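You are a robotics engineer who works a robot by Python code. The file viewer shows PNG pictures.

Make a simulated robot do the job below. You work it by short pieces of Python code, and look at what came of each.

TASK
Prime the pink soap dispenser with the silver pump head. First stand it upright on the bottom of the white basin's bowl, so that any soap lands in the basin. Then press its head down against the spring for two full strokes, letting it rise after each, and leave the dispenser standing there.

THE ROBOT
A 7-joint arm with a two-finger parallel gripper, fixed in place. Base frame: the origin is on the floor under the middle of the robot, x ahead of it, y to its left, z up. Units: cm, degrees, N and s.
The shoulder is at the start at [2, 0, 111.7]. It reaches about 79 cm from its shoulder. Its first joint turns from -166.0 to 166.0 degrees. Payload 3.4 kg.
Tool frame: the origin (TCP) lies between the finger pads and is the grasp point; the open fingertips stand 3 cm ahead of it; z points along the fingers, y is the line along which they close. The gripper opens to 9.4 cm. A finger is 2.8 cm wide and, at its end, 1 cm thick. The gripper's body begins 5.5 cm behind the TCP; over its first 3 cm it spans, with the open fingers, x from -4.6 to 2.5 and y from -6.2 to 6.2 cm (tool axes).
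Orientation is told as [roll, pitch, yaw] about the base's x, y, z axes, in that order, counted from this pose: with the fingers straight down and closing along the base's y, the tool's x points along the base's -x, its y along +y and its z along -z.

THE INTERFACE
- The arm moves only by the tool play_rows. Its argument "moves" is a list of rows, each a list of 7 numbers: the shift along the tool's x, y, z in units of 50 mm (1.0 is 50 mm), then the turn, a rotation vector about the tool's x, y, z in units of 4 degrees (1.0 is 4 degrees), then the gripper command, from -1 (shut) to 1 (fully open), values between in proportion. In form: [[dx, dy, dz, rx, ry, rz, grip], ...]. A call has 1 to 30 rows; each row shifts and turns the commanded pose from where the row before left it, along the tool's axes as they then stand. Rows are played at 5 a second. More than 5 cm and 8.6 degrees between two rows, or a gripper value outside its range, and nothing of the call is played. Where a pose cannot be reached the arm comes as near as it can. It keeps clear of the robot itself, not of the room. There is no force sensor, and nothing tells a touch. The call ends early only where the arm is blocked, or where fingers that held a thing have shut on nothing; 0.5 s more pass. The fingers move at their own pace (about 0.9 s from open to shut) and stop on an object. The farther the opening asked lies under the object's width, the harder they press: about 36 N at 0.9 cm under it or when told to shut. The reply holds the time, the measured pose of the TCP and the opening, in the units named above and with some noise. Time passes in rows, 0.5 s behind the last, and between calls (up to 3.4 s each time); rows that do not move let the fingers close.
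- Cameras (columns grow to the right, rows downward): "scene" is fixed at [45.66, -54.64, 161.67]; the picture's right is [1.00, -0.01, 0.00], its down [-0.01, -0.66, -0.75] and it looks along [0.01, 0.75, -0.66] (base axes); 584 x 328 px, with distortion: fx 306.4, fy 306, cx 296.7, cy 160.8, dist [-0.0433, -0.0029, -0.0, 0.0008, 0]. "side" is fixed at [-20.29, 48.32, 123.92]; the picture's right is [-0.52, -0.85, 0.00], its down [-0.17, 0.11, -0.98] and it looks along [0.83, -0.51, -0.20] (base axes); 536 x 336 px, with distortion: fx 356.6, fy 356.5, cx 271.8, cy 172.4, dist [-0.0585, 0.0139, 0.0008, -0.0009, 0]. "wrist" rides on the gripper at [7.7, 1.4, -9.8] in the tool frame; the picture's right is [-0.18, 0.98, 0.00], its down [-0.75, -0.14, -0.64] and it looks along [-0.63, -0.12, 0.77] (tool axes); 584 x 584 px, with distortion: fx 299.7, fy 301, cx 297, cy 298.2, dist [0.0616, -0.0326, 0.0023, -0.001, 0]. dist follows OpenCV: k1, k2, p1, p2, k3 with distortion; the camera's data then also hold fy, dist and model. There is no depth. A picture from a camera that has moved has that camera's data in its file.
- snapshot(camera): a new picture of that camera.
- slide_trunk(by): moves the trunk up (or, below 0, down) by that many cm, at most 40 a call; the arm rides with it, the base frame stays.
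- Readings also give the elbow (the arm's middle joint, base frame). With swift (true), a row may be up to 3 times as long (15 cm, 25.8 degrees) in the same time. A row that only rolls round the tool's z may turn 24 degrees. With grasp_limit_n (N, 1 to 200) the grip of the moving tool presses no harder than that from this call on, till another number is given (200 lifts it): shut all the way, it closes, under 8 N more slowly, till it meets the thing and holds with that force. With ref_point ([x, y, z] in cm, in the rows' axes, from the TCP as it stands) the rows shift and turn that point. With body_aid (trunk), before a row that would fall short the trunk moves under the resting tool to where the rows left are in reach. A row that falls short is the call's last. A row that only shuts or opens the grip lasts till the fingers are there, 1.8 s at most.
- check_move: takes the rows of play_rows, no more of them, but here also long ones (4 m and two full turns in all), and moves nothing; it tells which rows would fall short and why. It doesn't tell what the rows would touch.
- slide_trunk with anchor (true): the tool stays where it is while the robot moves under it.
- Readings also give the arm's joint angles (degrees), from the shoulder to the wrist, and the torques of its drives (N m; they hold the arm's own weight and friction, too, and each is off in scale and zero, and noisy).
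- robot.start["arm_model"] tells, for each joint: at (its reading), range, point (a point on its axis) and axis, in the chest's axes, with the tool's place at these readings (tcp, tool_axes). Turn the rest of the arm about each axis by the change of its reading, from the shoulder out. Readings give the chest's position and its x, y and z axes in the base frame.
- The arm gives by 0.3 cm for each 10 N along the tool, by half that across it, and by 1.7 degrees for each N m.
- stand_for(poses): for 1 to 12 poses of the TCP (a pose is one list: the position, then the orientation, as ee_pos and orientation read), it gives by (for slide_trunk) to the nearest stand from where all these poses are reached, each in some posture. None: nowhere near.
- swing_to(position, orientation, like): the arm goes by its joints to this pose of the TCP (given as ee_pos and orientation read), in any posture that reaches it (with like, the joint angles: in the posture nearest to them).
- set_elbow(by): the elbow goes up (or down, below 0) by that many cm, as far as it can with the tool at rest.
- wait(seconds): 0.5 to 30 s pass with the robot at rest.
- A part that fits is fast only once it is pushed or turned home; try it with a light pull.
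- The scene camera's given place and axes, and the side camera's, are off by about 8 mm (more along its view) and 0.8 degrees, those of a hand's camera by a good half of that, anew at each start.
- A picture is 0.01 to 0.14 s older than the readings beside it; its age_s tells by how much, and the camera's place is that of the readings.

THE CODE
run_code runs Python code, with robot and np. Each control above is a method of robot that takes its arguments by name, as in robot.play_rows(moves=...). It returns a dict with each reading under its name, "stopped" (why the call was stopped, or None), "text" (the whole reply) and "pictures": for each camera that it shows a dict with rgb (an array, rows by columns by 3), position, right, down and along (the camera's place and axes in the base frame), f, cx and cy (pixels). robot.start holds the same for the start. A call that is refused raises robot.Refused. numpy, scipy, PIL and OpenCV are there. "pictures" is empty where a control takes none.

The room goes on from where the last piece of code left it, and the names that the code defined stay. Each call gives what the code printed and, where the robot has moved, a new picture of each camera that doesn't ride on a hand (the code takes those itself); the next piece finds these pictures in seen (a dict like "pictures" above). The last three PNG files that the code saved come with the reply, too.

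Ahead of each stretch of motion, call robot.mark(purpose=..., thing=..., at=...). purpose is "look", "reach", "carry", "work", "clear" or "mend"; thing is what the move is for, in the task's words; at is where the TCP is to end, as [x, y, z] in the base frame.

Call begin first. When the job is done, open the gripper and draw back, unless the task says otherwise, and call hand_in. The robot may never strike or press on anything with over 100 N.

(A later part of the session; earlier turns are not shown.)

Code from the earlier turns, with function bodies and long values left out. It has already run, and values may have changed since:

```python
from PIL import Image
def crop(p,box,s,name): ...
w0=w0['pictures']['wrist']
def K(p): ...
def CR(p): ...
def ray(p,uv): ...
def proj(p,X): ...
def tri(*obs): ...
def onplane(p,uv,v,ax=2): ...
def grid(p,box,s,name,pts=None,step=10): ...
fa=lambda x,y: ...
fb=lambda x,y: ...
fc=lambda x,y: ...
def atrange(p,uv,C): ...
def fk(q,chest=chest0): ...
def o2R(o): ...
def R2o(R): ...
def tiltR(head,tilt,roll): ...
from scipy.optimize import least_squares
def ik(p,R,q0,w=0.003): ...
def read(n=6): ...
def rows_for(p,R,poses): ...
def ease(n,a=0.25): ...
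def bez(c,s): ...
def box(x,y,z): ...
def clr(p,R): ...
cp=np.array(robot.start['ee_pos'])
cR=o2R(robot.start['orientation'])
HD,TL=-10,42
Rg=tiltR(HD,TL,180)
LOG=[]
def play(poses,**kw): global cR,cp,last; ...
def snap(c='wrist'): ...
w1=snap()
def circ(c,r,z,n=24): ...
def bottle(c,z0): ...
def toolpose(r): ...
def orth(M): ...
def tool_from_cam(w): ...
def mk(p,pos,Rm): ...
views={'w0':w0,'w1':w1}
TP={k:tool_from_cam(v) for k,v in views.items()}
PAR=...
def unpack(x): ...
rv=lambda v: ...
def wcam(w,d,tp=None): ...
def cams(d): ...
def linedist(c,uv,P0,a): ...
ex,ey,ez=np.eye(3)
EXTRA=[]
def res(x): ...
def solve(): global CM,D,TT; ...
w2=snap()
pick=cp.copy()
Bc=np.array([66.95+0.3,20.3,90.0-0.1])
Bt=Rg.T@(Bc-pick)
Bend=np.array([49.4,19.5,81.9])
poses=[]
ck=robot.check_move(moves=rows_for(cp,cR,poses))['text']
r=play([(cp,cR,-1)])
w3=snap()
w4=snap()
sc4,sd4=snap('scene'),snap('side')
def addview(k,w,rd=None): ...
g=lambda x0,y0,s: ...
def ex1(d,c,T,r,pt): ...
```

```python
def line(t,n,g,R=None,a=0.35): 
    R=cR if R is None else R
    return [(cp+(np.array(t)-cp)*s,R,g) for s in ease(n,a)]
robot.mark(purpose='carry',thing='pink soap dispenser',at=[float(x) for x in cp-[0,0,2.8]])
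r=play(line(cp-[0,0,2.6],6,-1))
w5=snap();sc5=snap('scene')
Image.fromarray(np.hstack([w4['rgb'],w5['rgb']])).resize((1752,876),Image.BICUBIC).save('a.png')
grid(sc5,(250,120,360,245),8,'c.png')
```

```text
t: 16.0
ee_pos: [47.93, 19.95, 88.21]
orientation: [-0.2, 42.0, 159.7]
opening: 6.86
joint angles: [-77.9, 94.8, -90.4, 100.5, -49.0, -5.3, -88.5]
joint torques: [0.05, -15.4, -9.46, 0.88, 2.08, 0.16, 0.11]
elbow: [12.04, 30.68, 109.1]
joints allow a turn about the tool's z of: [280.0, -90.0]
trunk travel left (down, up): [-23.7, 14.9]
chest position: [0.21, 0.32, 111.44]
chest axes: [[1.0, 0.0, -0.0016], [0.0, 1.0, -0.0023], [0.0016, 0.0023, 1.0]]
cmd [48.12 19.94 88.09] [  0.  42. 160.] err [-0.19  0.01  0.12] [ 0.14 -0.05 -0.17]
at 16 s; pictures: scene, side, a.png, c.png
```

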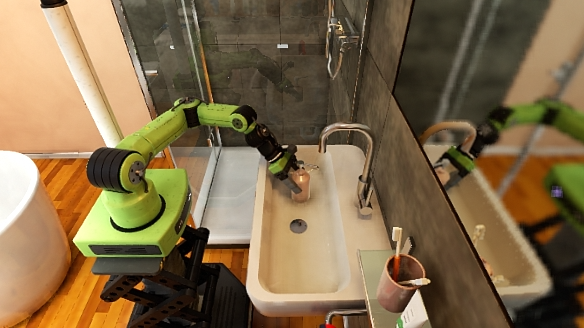

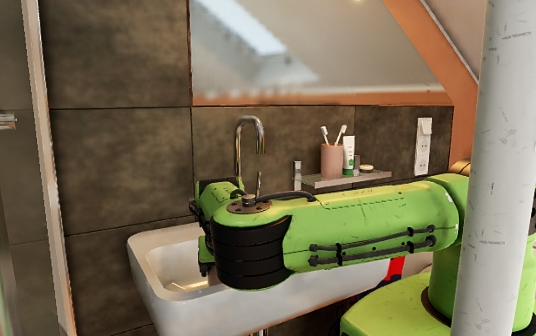

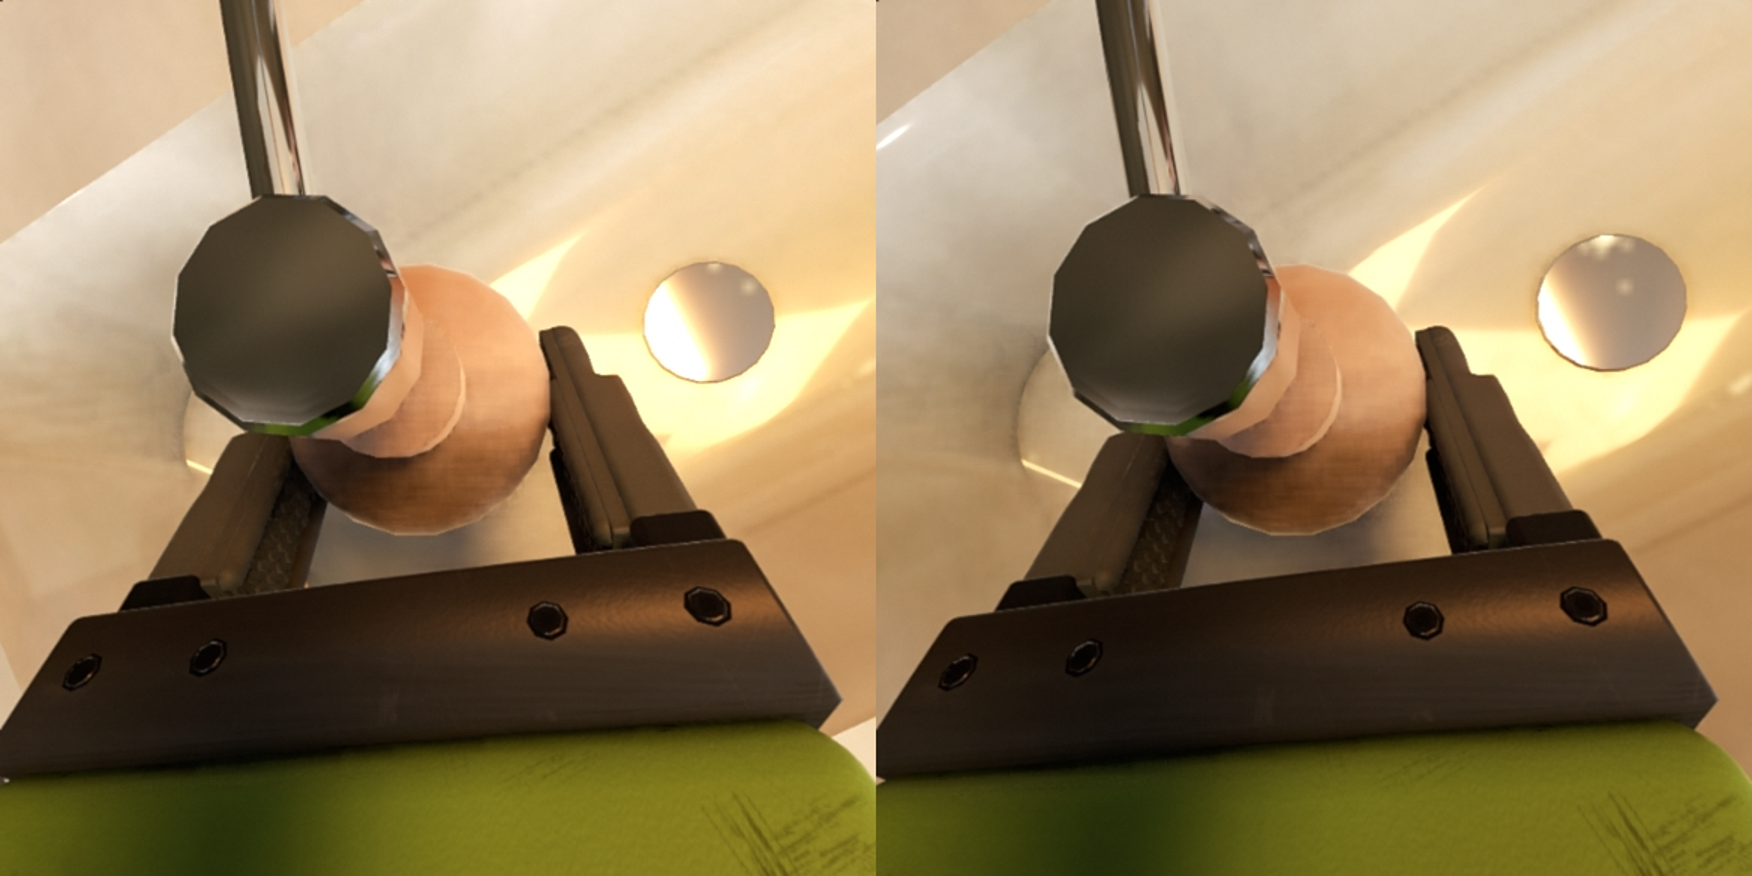

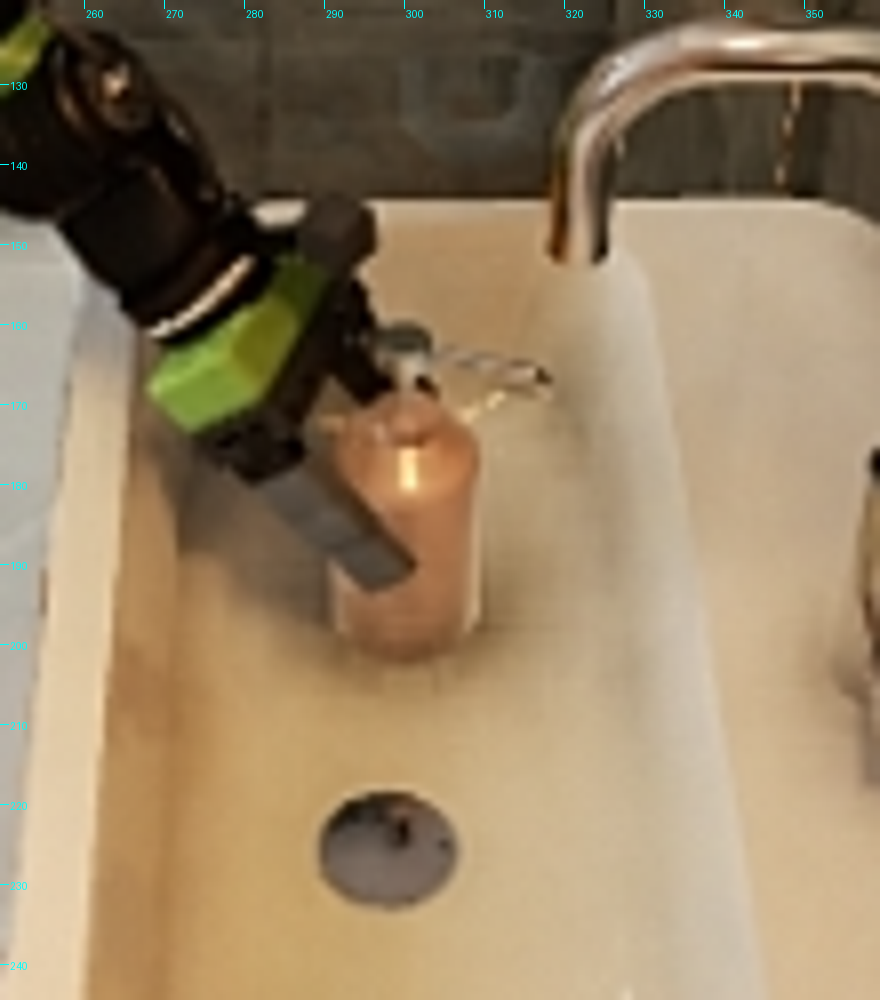

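```python
def Jz(r):
    q=np.array(r['joint angles']);return np.array([(fk(q+np.eye(7)[i]*.1)[0]-fk(q)[0])/np.radians(.1)/100 for i in range(7)])
print(Jz(last).T)
t_ref=np.array(last['joint torques'])
for i in range(2):
    r=play(line(cp-[0,0,0.4],2,-1,a=.5))
    dt=np.array(r['joint torques'])-t_ref; j=Jz(r)[:,2]; F=-(dt@j)/(j@j); print('dt',dt,'F',F)
    if F>3: break
w6=snap();sc6=snap('scene')
Image.fromarray(np.hstack([w5['rgb'],w6['rgb']])).resize((1752,876),Image.BICUBIC).save('a.png')
grid(sc6,(250,120,360,245),8,'c.png')
```

```text
[[ 0.2  -0.05 -0.21 -0.09  0.19 -0.07 -0.  ]
 [-0.46 -0.23  0.01 -0.36 -0.06 -0.19  0.  ]
 [ 0.   -0.29 -0.4   0.03  0.19  0.   -0.  ]]
t: 16.7
ee_pos: [47.96, 19.97, 88.01]
orientation: [0.2, 42.3, 159.9]
opening: 6.86
joint angles: [-77.9, 95.1, -90.2, 100.0, -48.7, -5.1, -88.1]
joint torques: [-0.12, -14.72, -7.89, 0.34, 1.35, -0.2, 0.18]
elbow: [12.02, 30.57, 108.65]
joints allow a turn about the tool's z of: [280.0, -90.0]
trunk travel left (down, up): [-23.7, 14.9]
chest position: [0.17, 0.28, 111.46]
chest axes: [[1.0, -0.0001, -0.0013], [0.0001, 1.0, -0.0019], [0.0013, 0.0019, 1.0]]
cmd [48.12 19.94 87.69] [  0.  42. 160.] err [-0.16  0.03  0.32] [-0.24 -0.23 -0.23]
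dt [-0.17  0.68  1.57 -0.54 -0.73 -0.36  0.07] F 3.4850892271612435
at 17 s; pictures: scene, side, a.png, c.png
```

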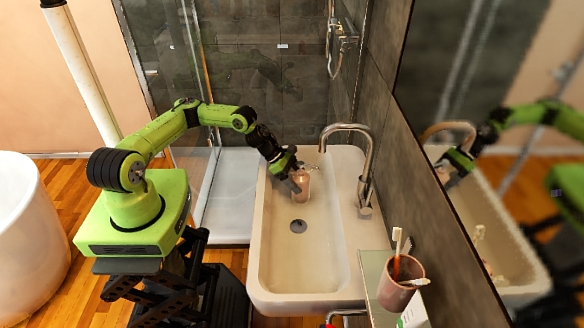

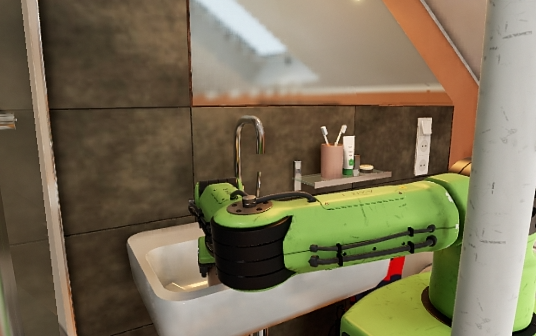

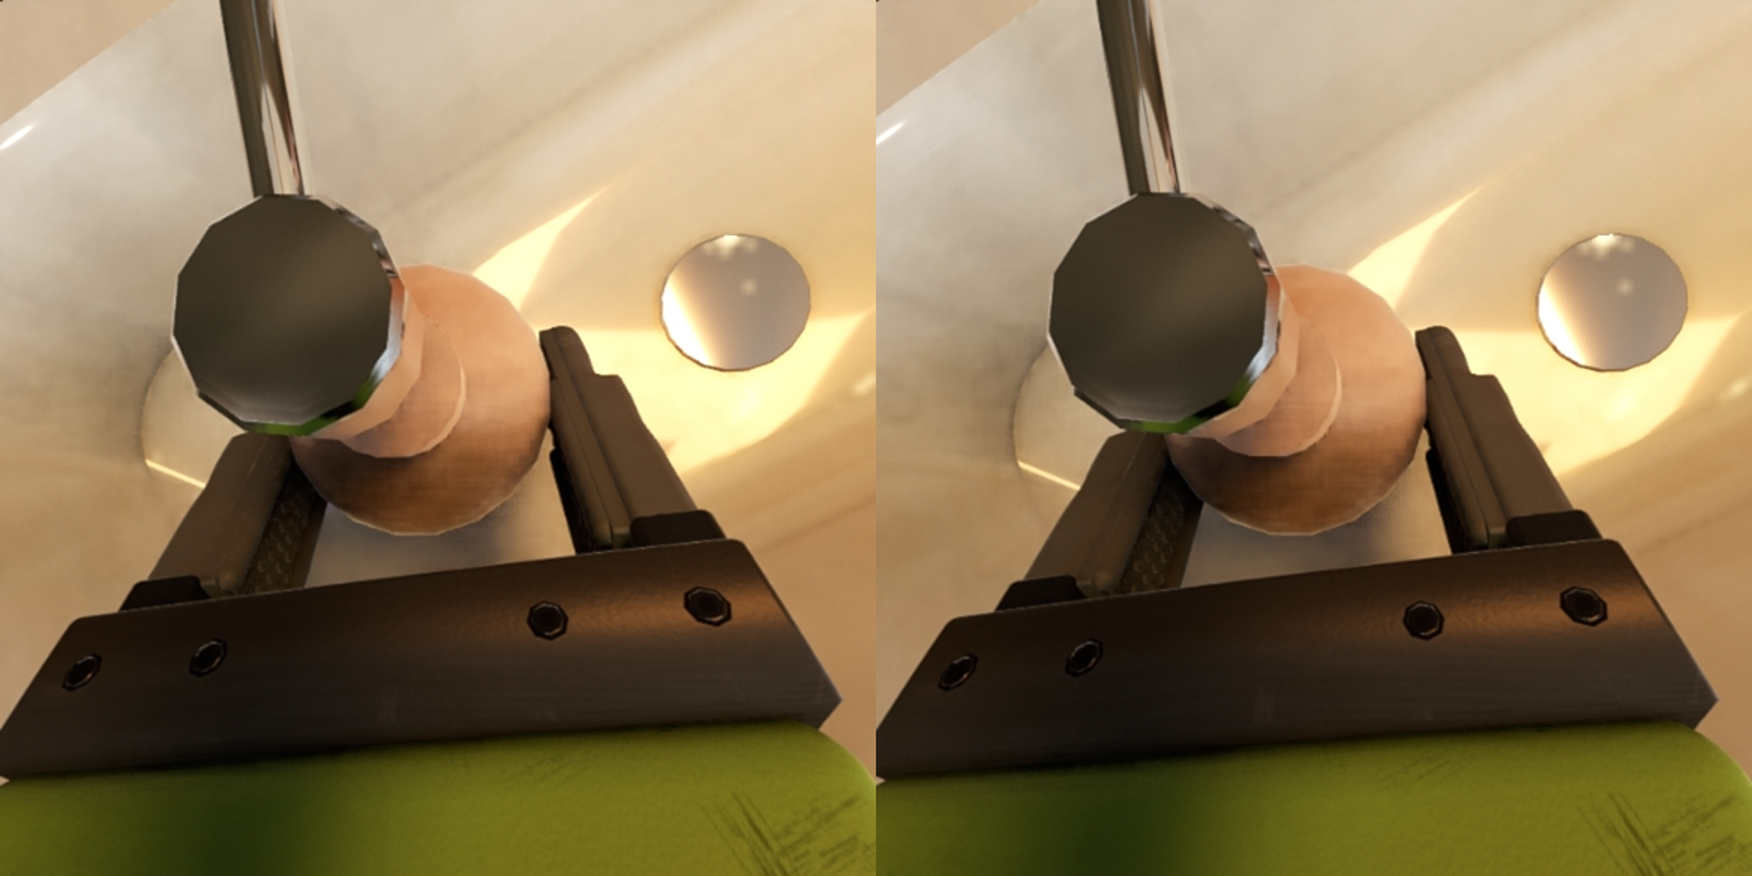

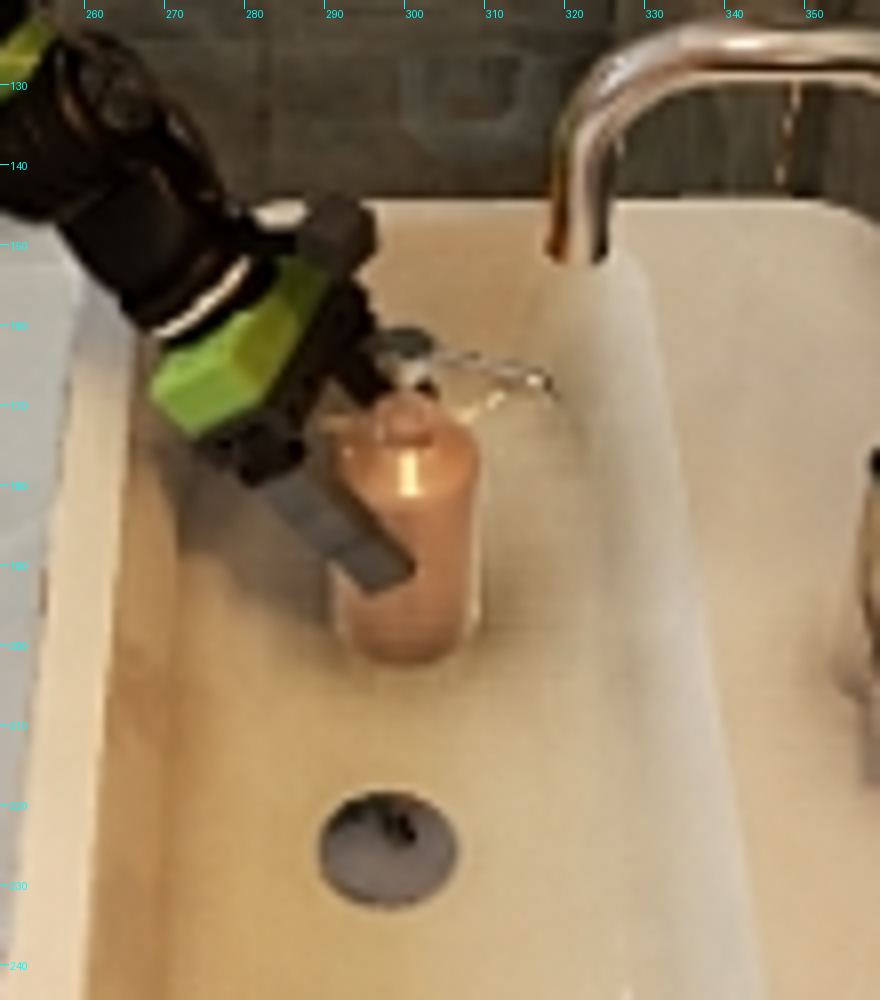

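```python
robot.mark(purpose='clear',thing='pink soap dispenser',at=[float(x) for x in cp])
r=play([(cp,cR,1)])
w7=snap();sc7=snap('scene')
Image.fromarray(np.hstack([w6['rgb'],w7['rgb']])).resize((1752,876),Image.BICUBIC).save('a.png')
grid(w7,(0,0,584,584),2,'b.png',step=50)
grid(sc7,(250,120,360,245),8,'c.png')
```

```text
t: 17.5
ee_pos: [47.88, 20.01, 87.74]
orientation: [-0.4, 42.1, 159.6]
opening: 9.37
joint angles: [-77.7, 95.1, -90.0, 100.2, -48.7, -5.6, -88.1]
joint torques: [-0.35, -14.16, -7.86, 0.93, 1.44, 0.01, 0.13]
elbow: [12.07, 30.64, 108.5]
joints allow a turn about the tool's z of: [280.0, -90.0]
trunk travel left (down, up): [-23.7, 14.9]
chest position: [0.16, 0.3, 111.45]
chest axes: [[1.0, 0.0001, -0.0012], [-0.0001, 1.0, -0.002], [0.0012, 0.002, 1.0]]
cmd [48.12 19.94 87.69] [  0.  42. 160.] err [-0.24  0.07  0.05] [ 0.24 -0.2  -0.13]
at 18 s; pictures: scene, side, a.png, b.png, c.png
```

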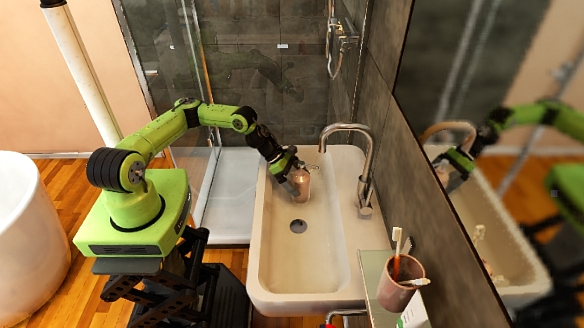

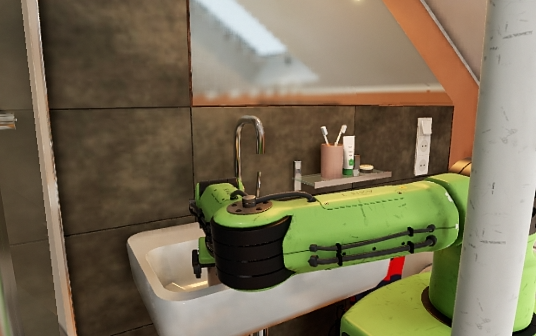

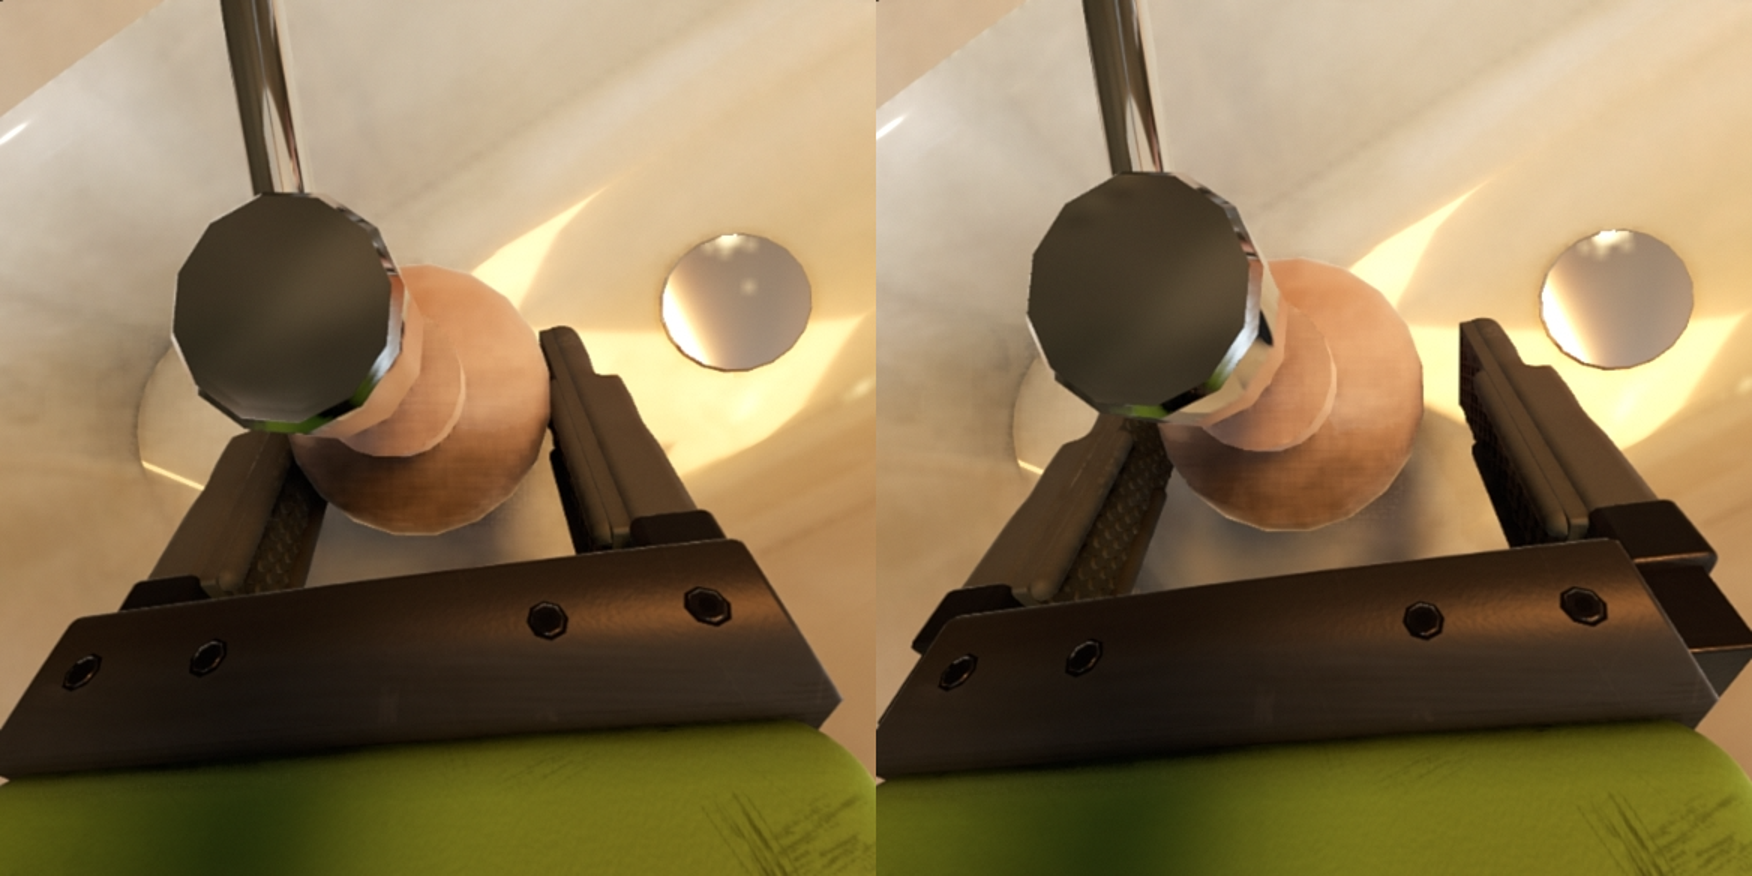

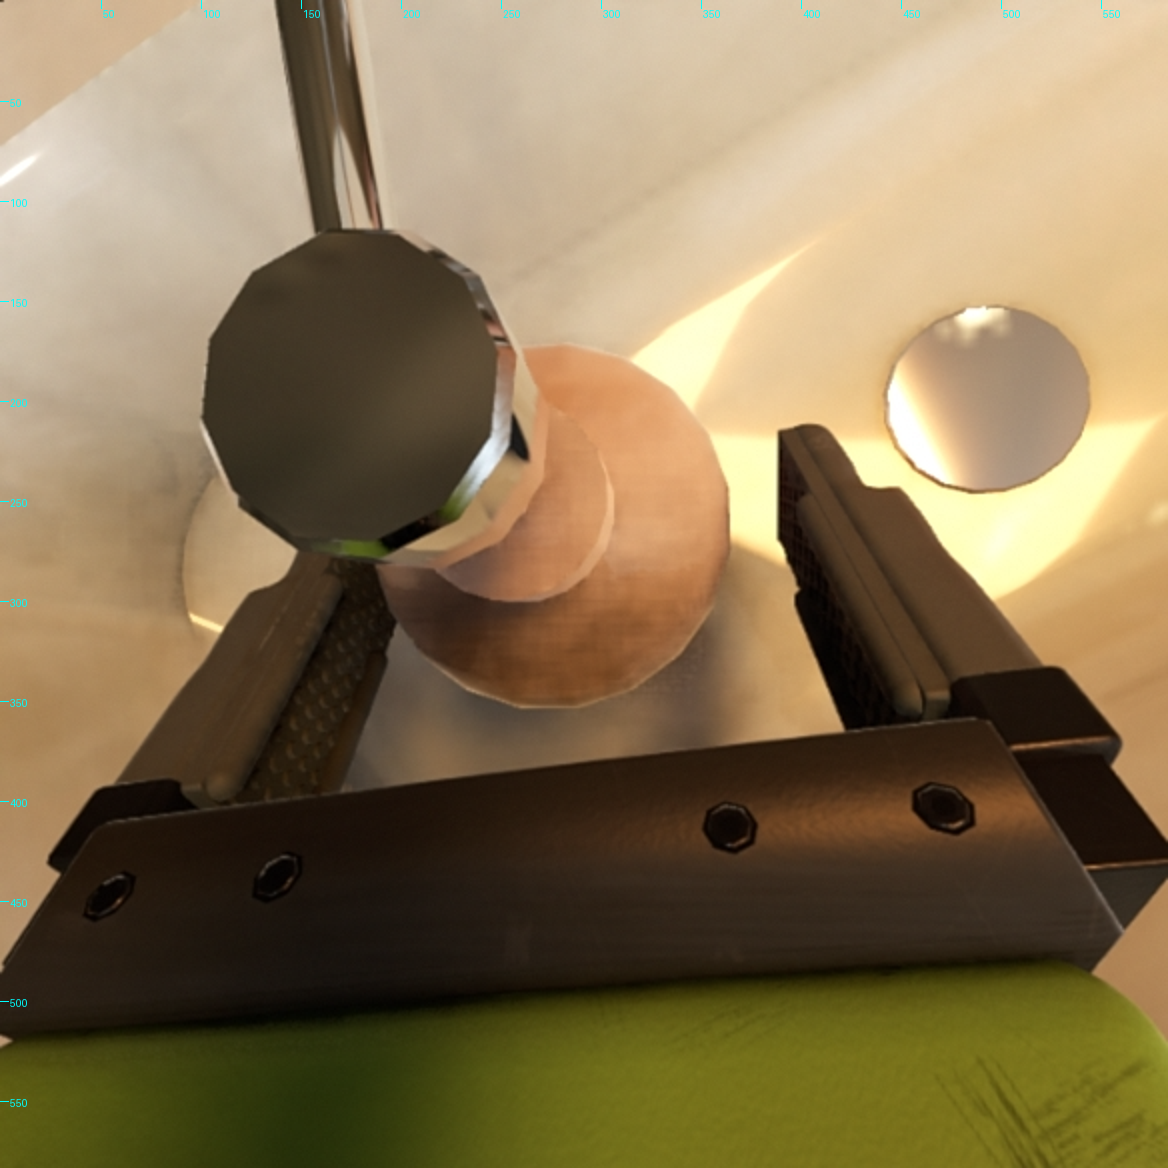

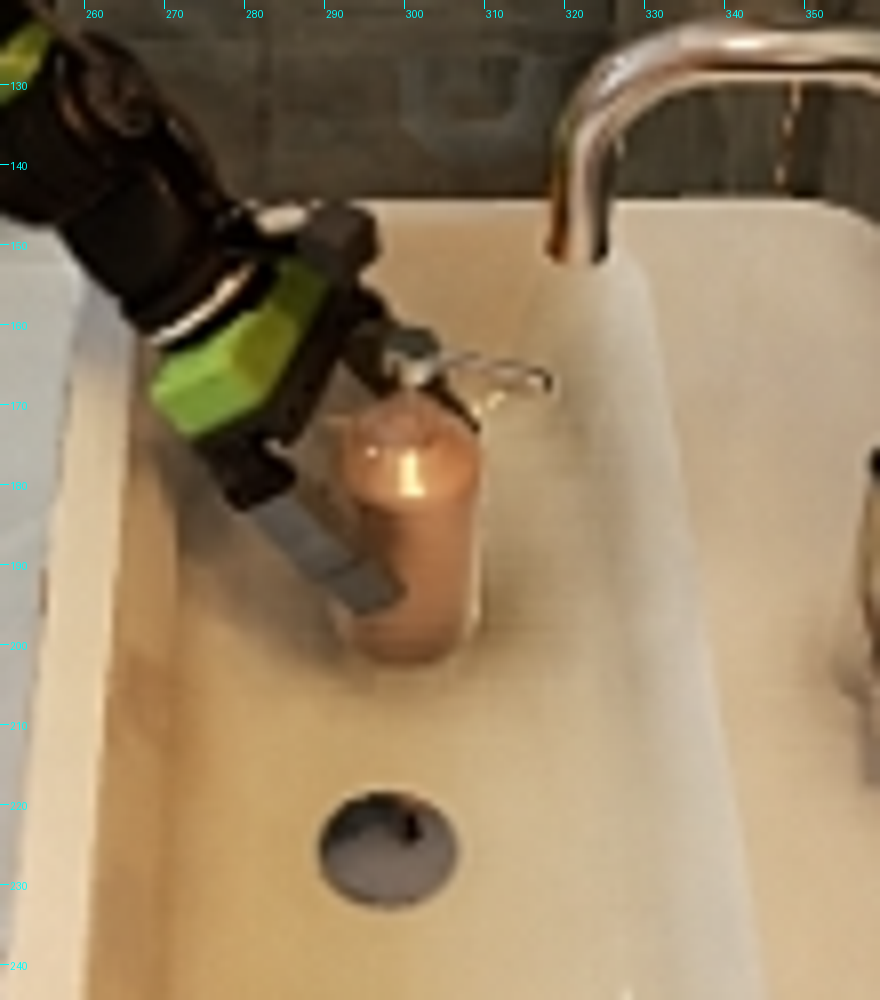

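```python
r7=last
def avgpose(w,rd):
    p,R=tool_from_cam(w);p2,R2=toolpose(rd);return (p+p2)/2,orth(R+R2)
c7=wcam(w7,D,avgpose(w7,r7))
hp=[(355,230),(463,278),(497,350),(492,430),(440,507),(370,540),(295,540),(240,500),(203,418),(210,343),(253,273)]
def fitc(c,pts,rr,X0):
    return least_squares(lambda X:[np.linalg.norm(onplane(c,p,X[2])[:2]-X[:2])-rr for p in pts],X0).x
H=fitc(c7,[fc(*p) for p in hp],1.11,[49,19.5,95.5]);print('head',H)
Rv=tiltR(-20,0,180)
top=np.array([H[0]+0.2,H[1]-0.03,95.5+3+1.6])
hd=np.array([np.cos(np.radians(-20)),np.sin(np.radians(-20)),0])
poses=[]
for s in ease(13,0.3):
    p=bez([cp,cp-1.5*hd+[0,0,5],top-2.0*hd+[0,0,-0.3],top],s);R=tiltR(-20,TL*(1-s**1.3),180)
    low=min((p+R@np.array([x,0,3]))[2] for x in(-1.4,1.4))
    poses.append((p,R,-1 if low>95.7 else 1)); print(p,round(low,1),R.T@(H-p),poses[-1][2],round(clr(p,R),1))
ck=robot.check_move(moves=rows_for(cp,cR,poses+[(top-[0,0,2.5],Rv,-1),(top-[0,0,5],Rv,-1)]))['text'];print(ck)
assert 'every row' in ck and abs(H[2]-95.5)<.4
robot.mark(purpose='reach',thing='silver pump head',at=[float(x) for x in top])
play(poses)
w8=snap();sc8=snap('scene');sd8=snap('side');r8=last
grid(wcam(w8,D,avgpose(w8,r8)),(170,100,420,350),4,'a.png',np.vstack([circ(H,1.11,H[2],12),H]),step=20)
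grid(sd8,(170,190,280,300),8,'b.png')
grid(sc8,(260,120,350,215),10,'c.png')
```

```text
head [49.16 19.61 95.47]
[48.06 19.96 87.9 ] 84.7 [ 5.91 -0.05 -4.87] 1 13.1
[47.9  20.02 88.56] 85.4 [ 5.54 -0.05 -4.35] 1 12.7
[47.68 20.1  89.68] 86.5 [ 4.86 -0.05 -3.52] 1 12.0
[47.48 20.18 91.29] 88.0 [ 3.89 -0.04 -2.35] 1 10.9
[47.39 20.23 93.09] 89.8 [ 2.84 -0.03 -1.03] 1 9.8
[47.44 20.23 94.83] 91.5 [ 1.92 -0.01  0.27] 1 8.7
[47.6  20.18 96.44] 93.1 [1.16 0.   1.53] 1 7.9
[47.88 20.09 97.84] 94.6 [0.6  0.02 2.66] 1 7.3
[48.27 19.97 98.96] 95.7 [0.22 0.03 3.61] -1 7.0
[48.7  19.82 99.68] 96.5 [0.   0.04 4.23] -1 6.9
[49.05 19.69 99.99] 96.9 [-0.11  0.04  4.51] -1 6.7
[ 49.28  19.61 100.08] 97.1 [-0.18  0.04  4.61] -1 6.3
[ 49.36  19.58 100.1 ] 97.1 [-0.2   0.04  4.63] -1 6.1
every row is in reach
t: 20.6
ee_pos: [49.09, 19.58, 100.34]
orientation: [0.0, 0.3, 160.0]
opening: 0.0
joint angles: [-29.4, 59.4, -40.7, 50.3, -71.9, 53.9, -86.0]
joint torques: [0.34, -17.21, -1.85, -4.07, 0.05, 0.15, 0.03]
elbow: [28.21, 12.36, 125.53]
joints allow a turn about the tool's z of: [360.0, -100.0]
trunk travel left (down, up): [-23.7, 14.9]
chest position: [0.24, 0.13, 111.57]
chest axes: [[1.0, 0.0, -0.0018], [0.0, 1.0, -0.0015], [0.0018, 0.0015, 1.0]]
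cmd [ 49.36  19.58 100.1 ] [  0.   0. 160.] err [-0.27 -0.    0.24] [-0.1  -0.28 -0.  ]
at 21 s; pictures: scene, side, a.png, b.png, c.png
```

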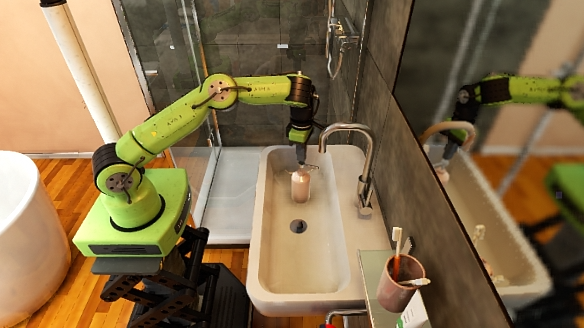

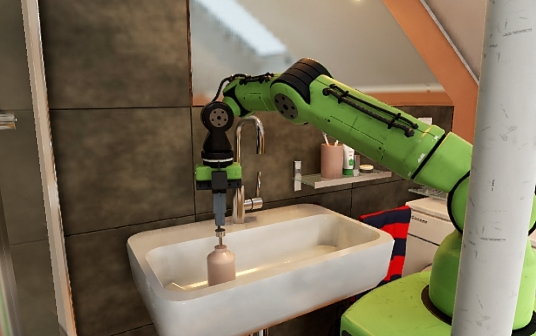

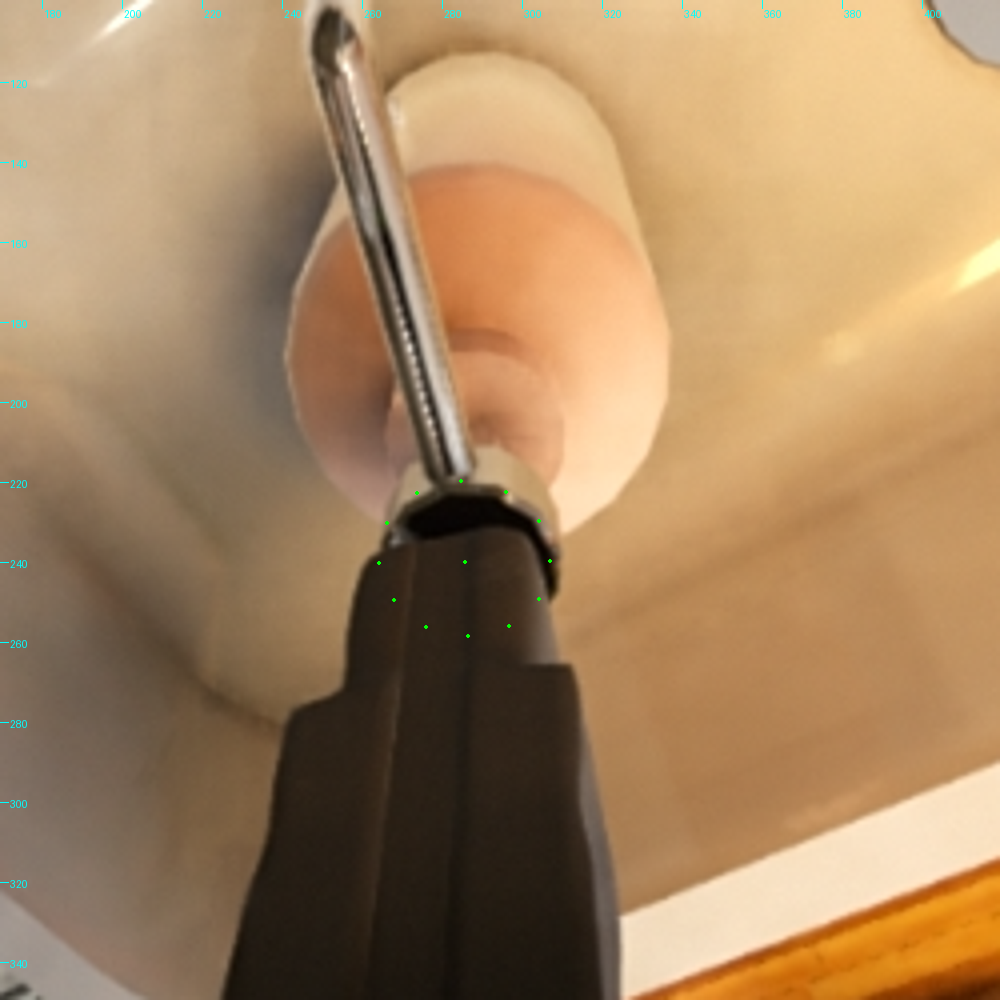

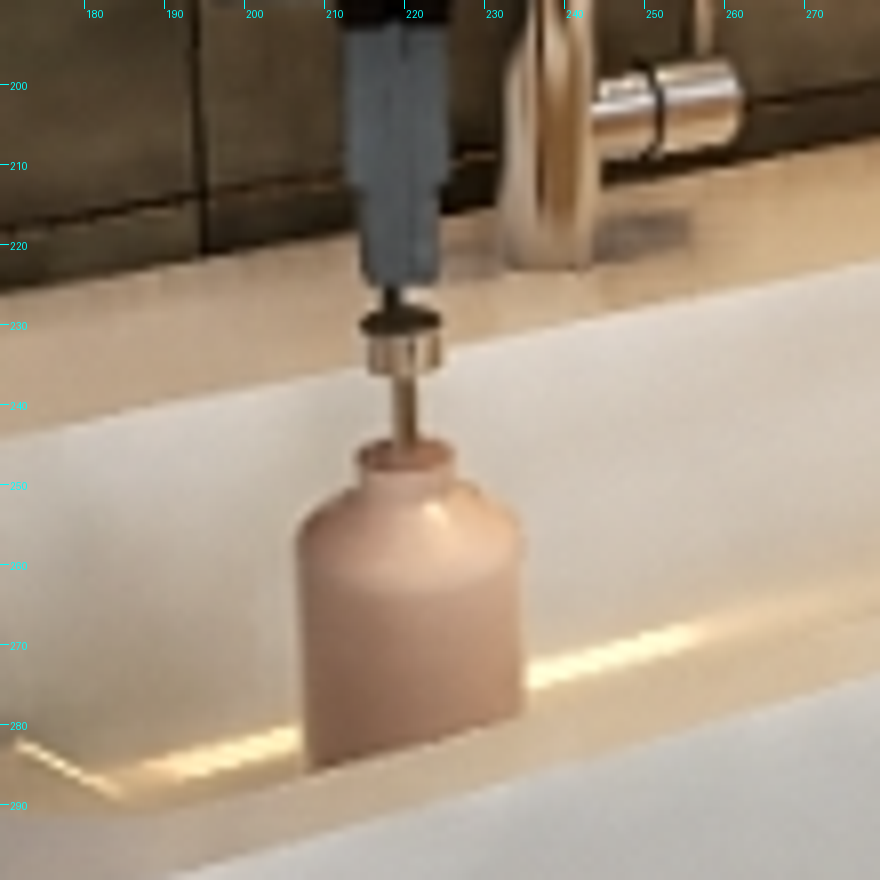

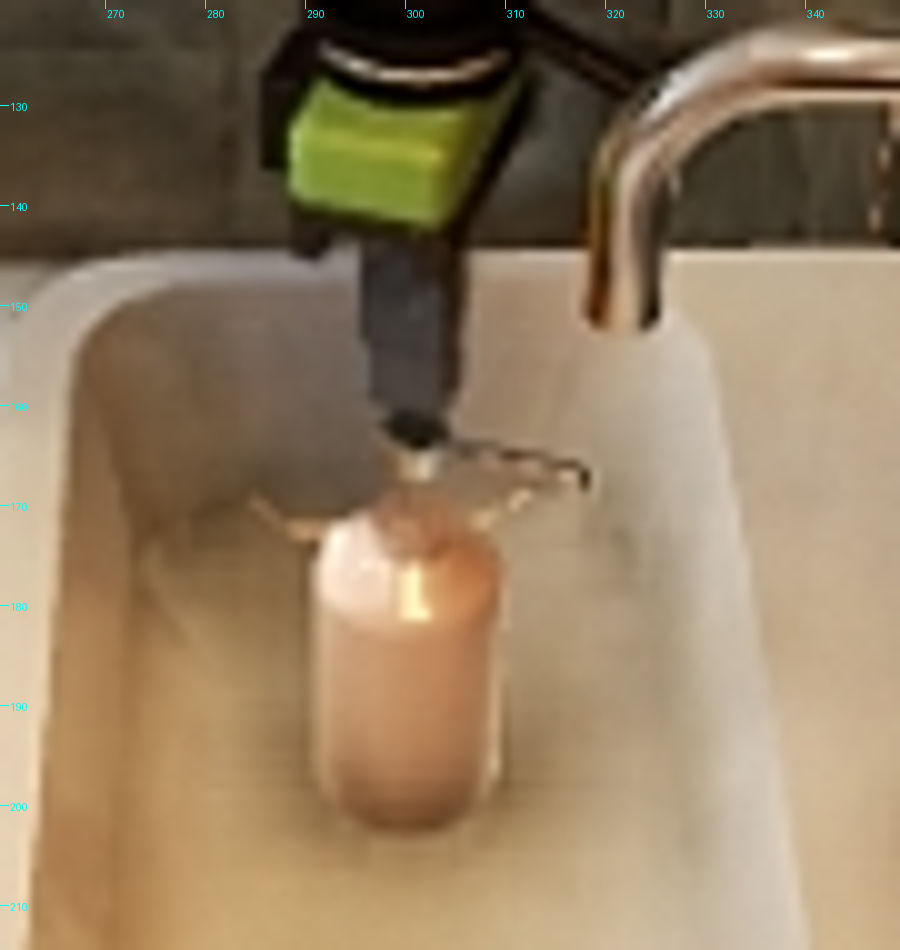

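```python
t_ref=np.array(last['joint torques'])
def force(r):
    dt=np.array(r['joint torques'])-t_ref; J=Jz(r); j=J[:,2]
    print('dt',dt,'Fz',round(-(dt@j)/(j@j),1),'F3',-np.linalg.lstsq(J,dt,rcond=None)[0]); return -(dt@j)/(j@j)
XY=cp[:2]+[0.0,-0.05]; zc=98.35
robot.mark(purpose='work',thing='silver pump head',at=[float(XY[0]),float(XY[1]),zc-2.3])
r9=play(line([*XY,zc-2.3],9,-1));force(r9)
w9=snap();sd9=snap('side')
def strip(ps,box,s,name):
    Image.fromarray(np.hstack([np.array(Image.fromarray(p['rgb']).crop(box).resize(((box[2]-box[0])*s,(box[3]-box[1])*s),Image.BICUBIC)) for p in ps])).save(name)
strip([sd8,sd9],(198,205,243,290),11,'a.png');strip([w8,w9],(210,90,370,310),4,'b.png')
```

```text
t: 22.5
ee_pos: [49.1, 19.43, 97.46]
orientation: [-0.4, 0.6, 160.2]
opening: 0.0
joint angles: [-32.7, 61.3, -45.0, 56.5, -66.9, 47.5, -92.5]
joint torques: [-0.1, -3.01, -0.42, 2.24, -0.21, 0.42, 0.06]
elbow: [28.12, 13.84, 124.76]
joints allow a turn about the tool's z of: [360.0, -90.0]
trunk travel left (down, up): [-23.7, 14.9]
chest position: [-0.03, 0.14, 111.57]
chest axes: [[1.0, 0.0, 0.0007], [0.0, 1.0, -0.0006], [-0.0007, 0.0006, 1.0]]
cmd [49.36 19.53 96.05] [  0.   0. 160.] err [-0.26 -0.1   1.41] [ 0.17 -0.7   0.2 ]
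dt [-0.44 14.2   1.43  6.31 -0.26  0.27  0.03] Fz 29.0 F3 [ 3.85  1.94 27.34]
at 23 s; pictures: scene, side, a.png, b.png
```

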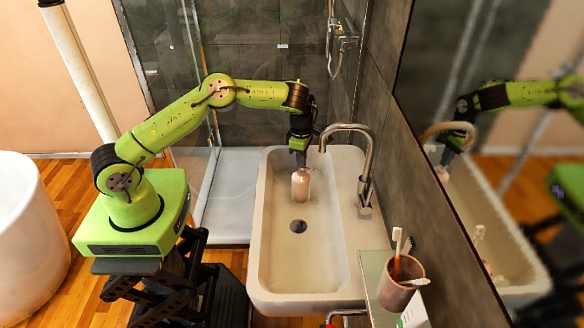

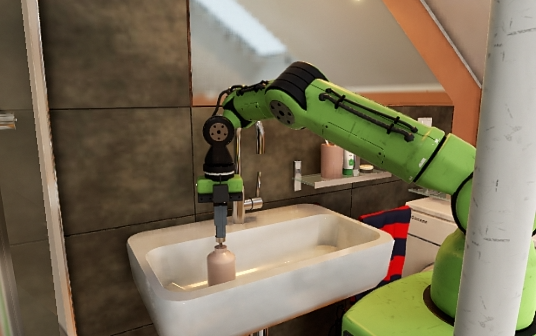

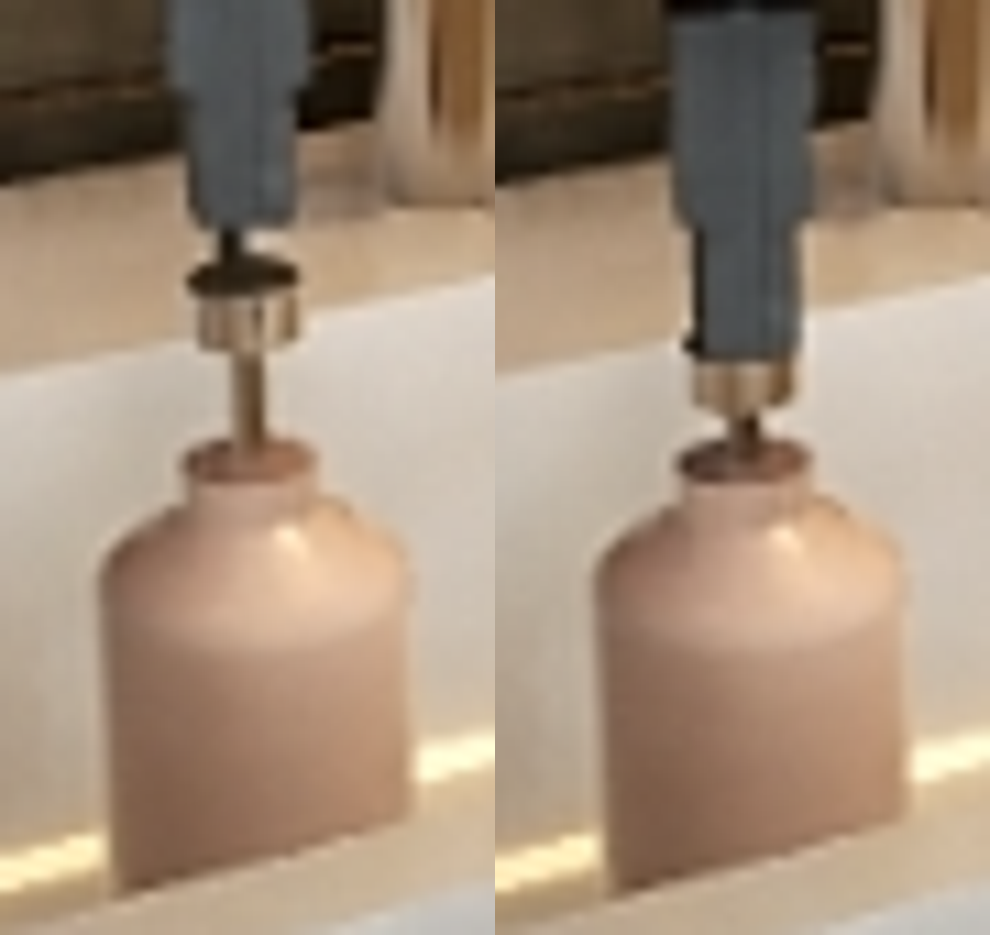

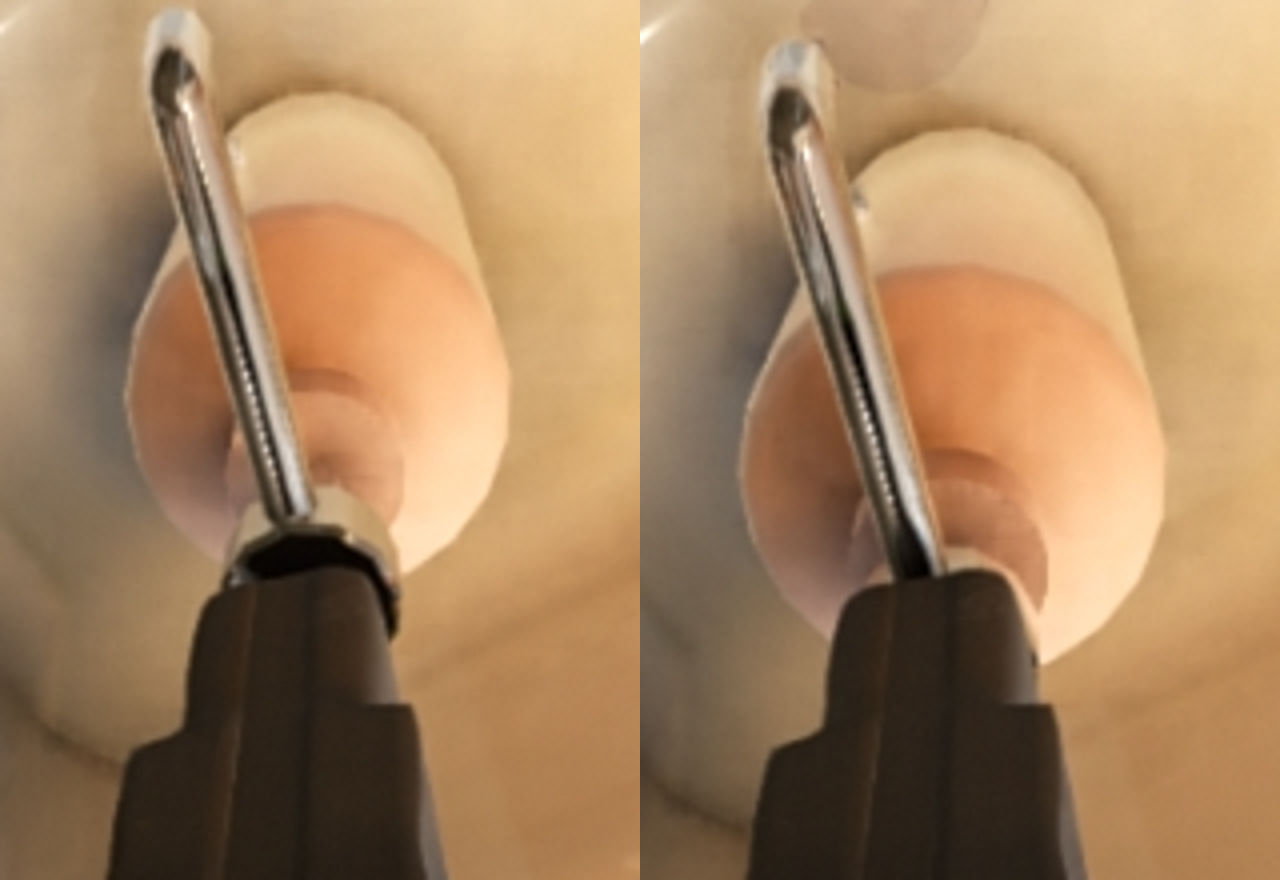

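```python
robot.mark(purpose='work',thing='silver pump head',at=[float(XY[0]),float(XY[1]),zc-2.9])
r10=play(line([*XY,zc-2.9],2,-1,a=.5));force(r10)
w10=snap();sd10=snap('side')
strip([sd8,sd9,sd10],(198,205,243,290),11,'a.png');strip([w9,w10],(210,40,370,310),4,'b.png')
```

```text
t: 23.4
ee_pos: [49.08, 19.43, 97.45]
orientation: [-0.7, 0.8, 160.1]
opening: 0.0
joint angles: [-33.0, 61.3, -45.5, 56.9, -66.8, 46.9, -92.8]
joint torques: [-0.18, 3.78, 0.48, 4.1, -0.33, 0.58, 0.06]
elbow: [28.01, 13.64, 124.86]
joints allow a turn about the tool's z of: [360.0, -90.0]
trunk travel left (down, up): [-23.7, 14.9]
chest position: [-0.26, 0.09, 111.7]
chest axes: [[1.0, 0.0, 0.0016], [0.0, 1.0, -0.0001], [-0.0016, 0.0001, 1.0]]
cmd [49.36 19.53 95.45] [  0.   0. 160.] err [-0.28 -0.1   2.  ] [ 0.39 -0.99  0.1 ]
dt [-0.52 20.99  2.33  8.17 -0.38  0.43  0.03] Fz 42.2 F3 [ 3.27  1.8  40.77]
at 23 s; pictures: scene, side, a.png, b.png
```

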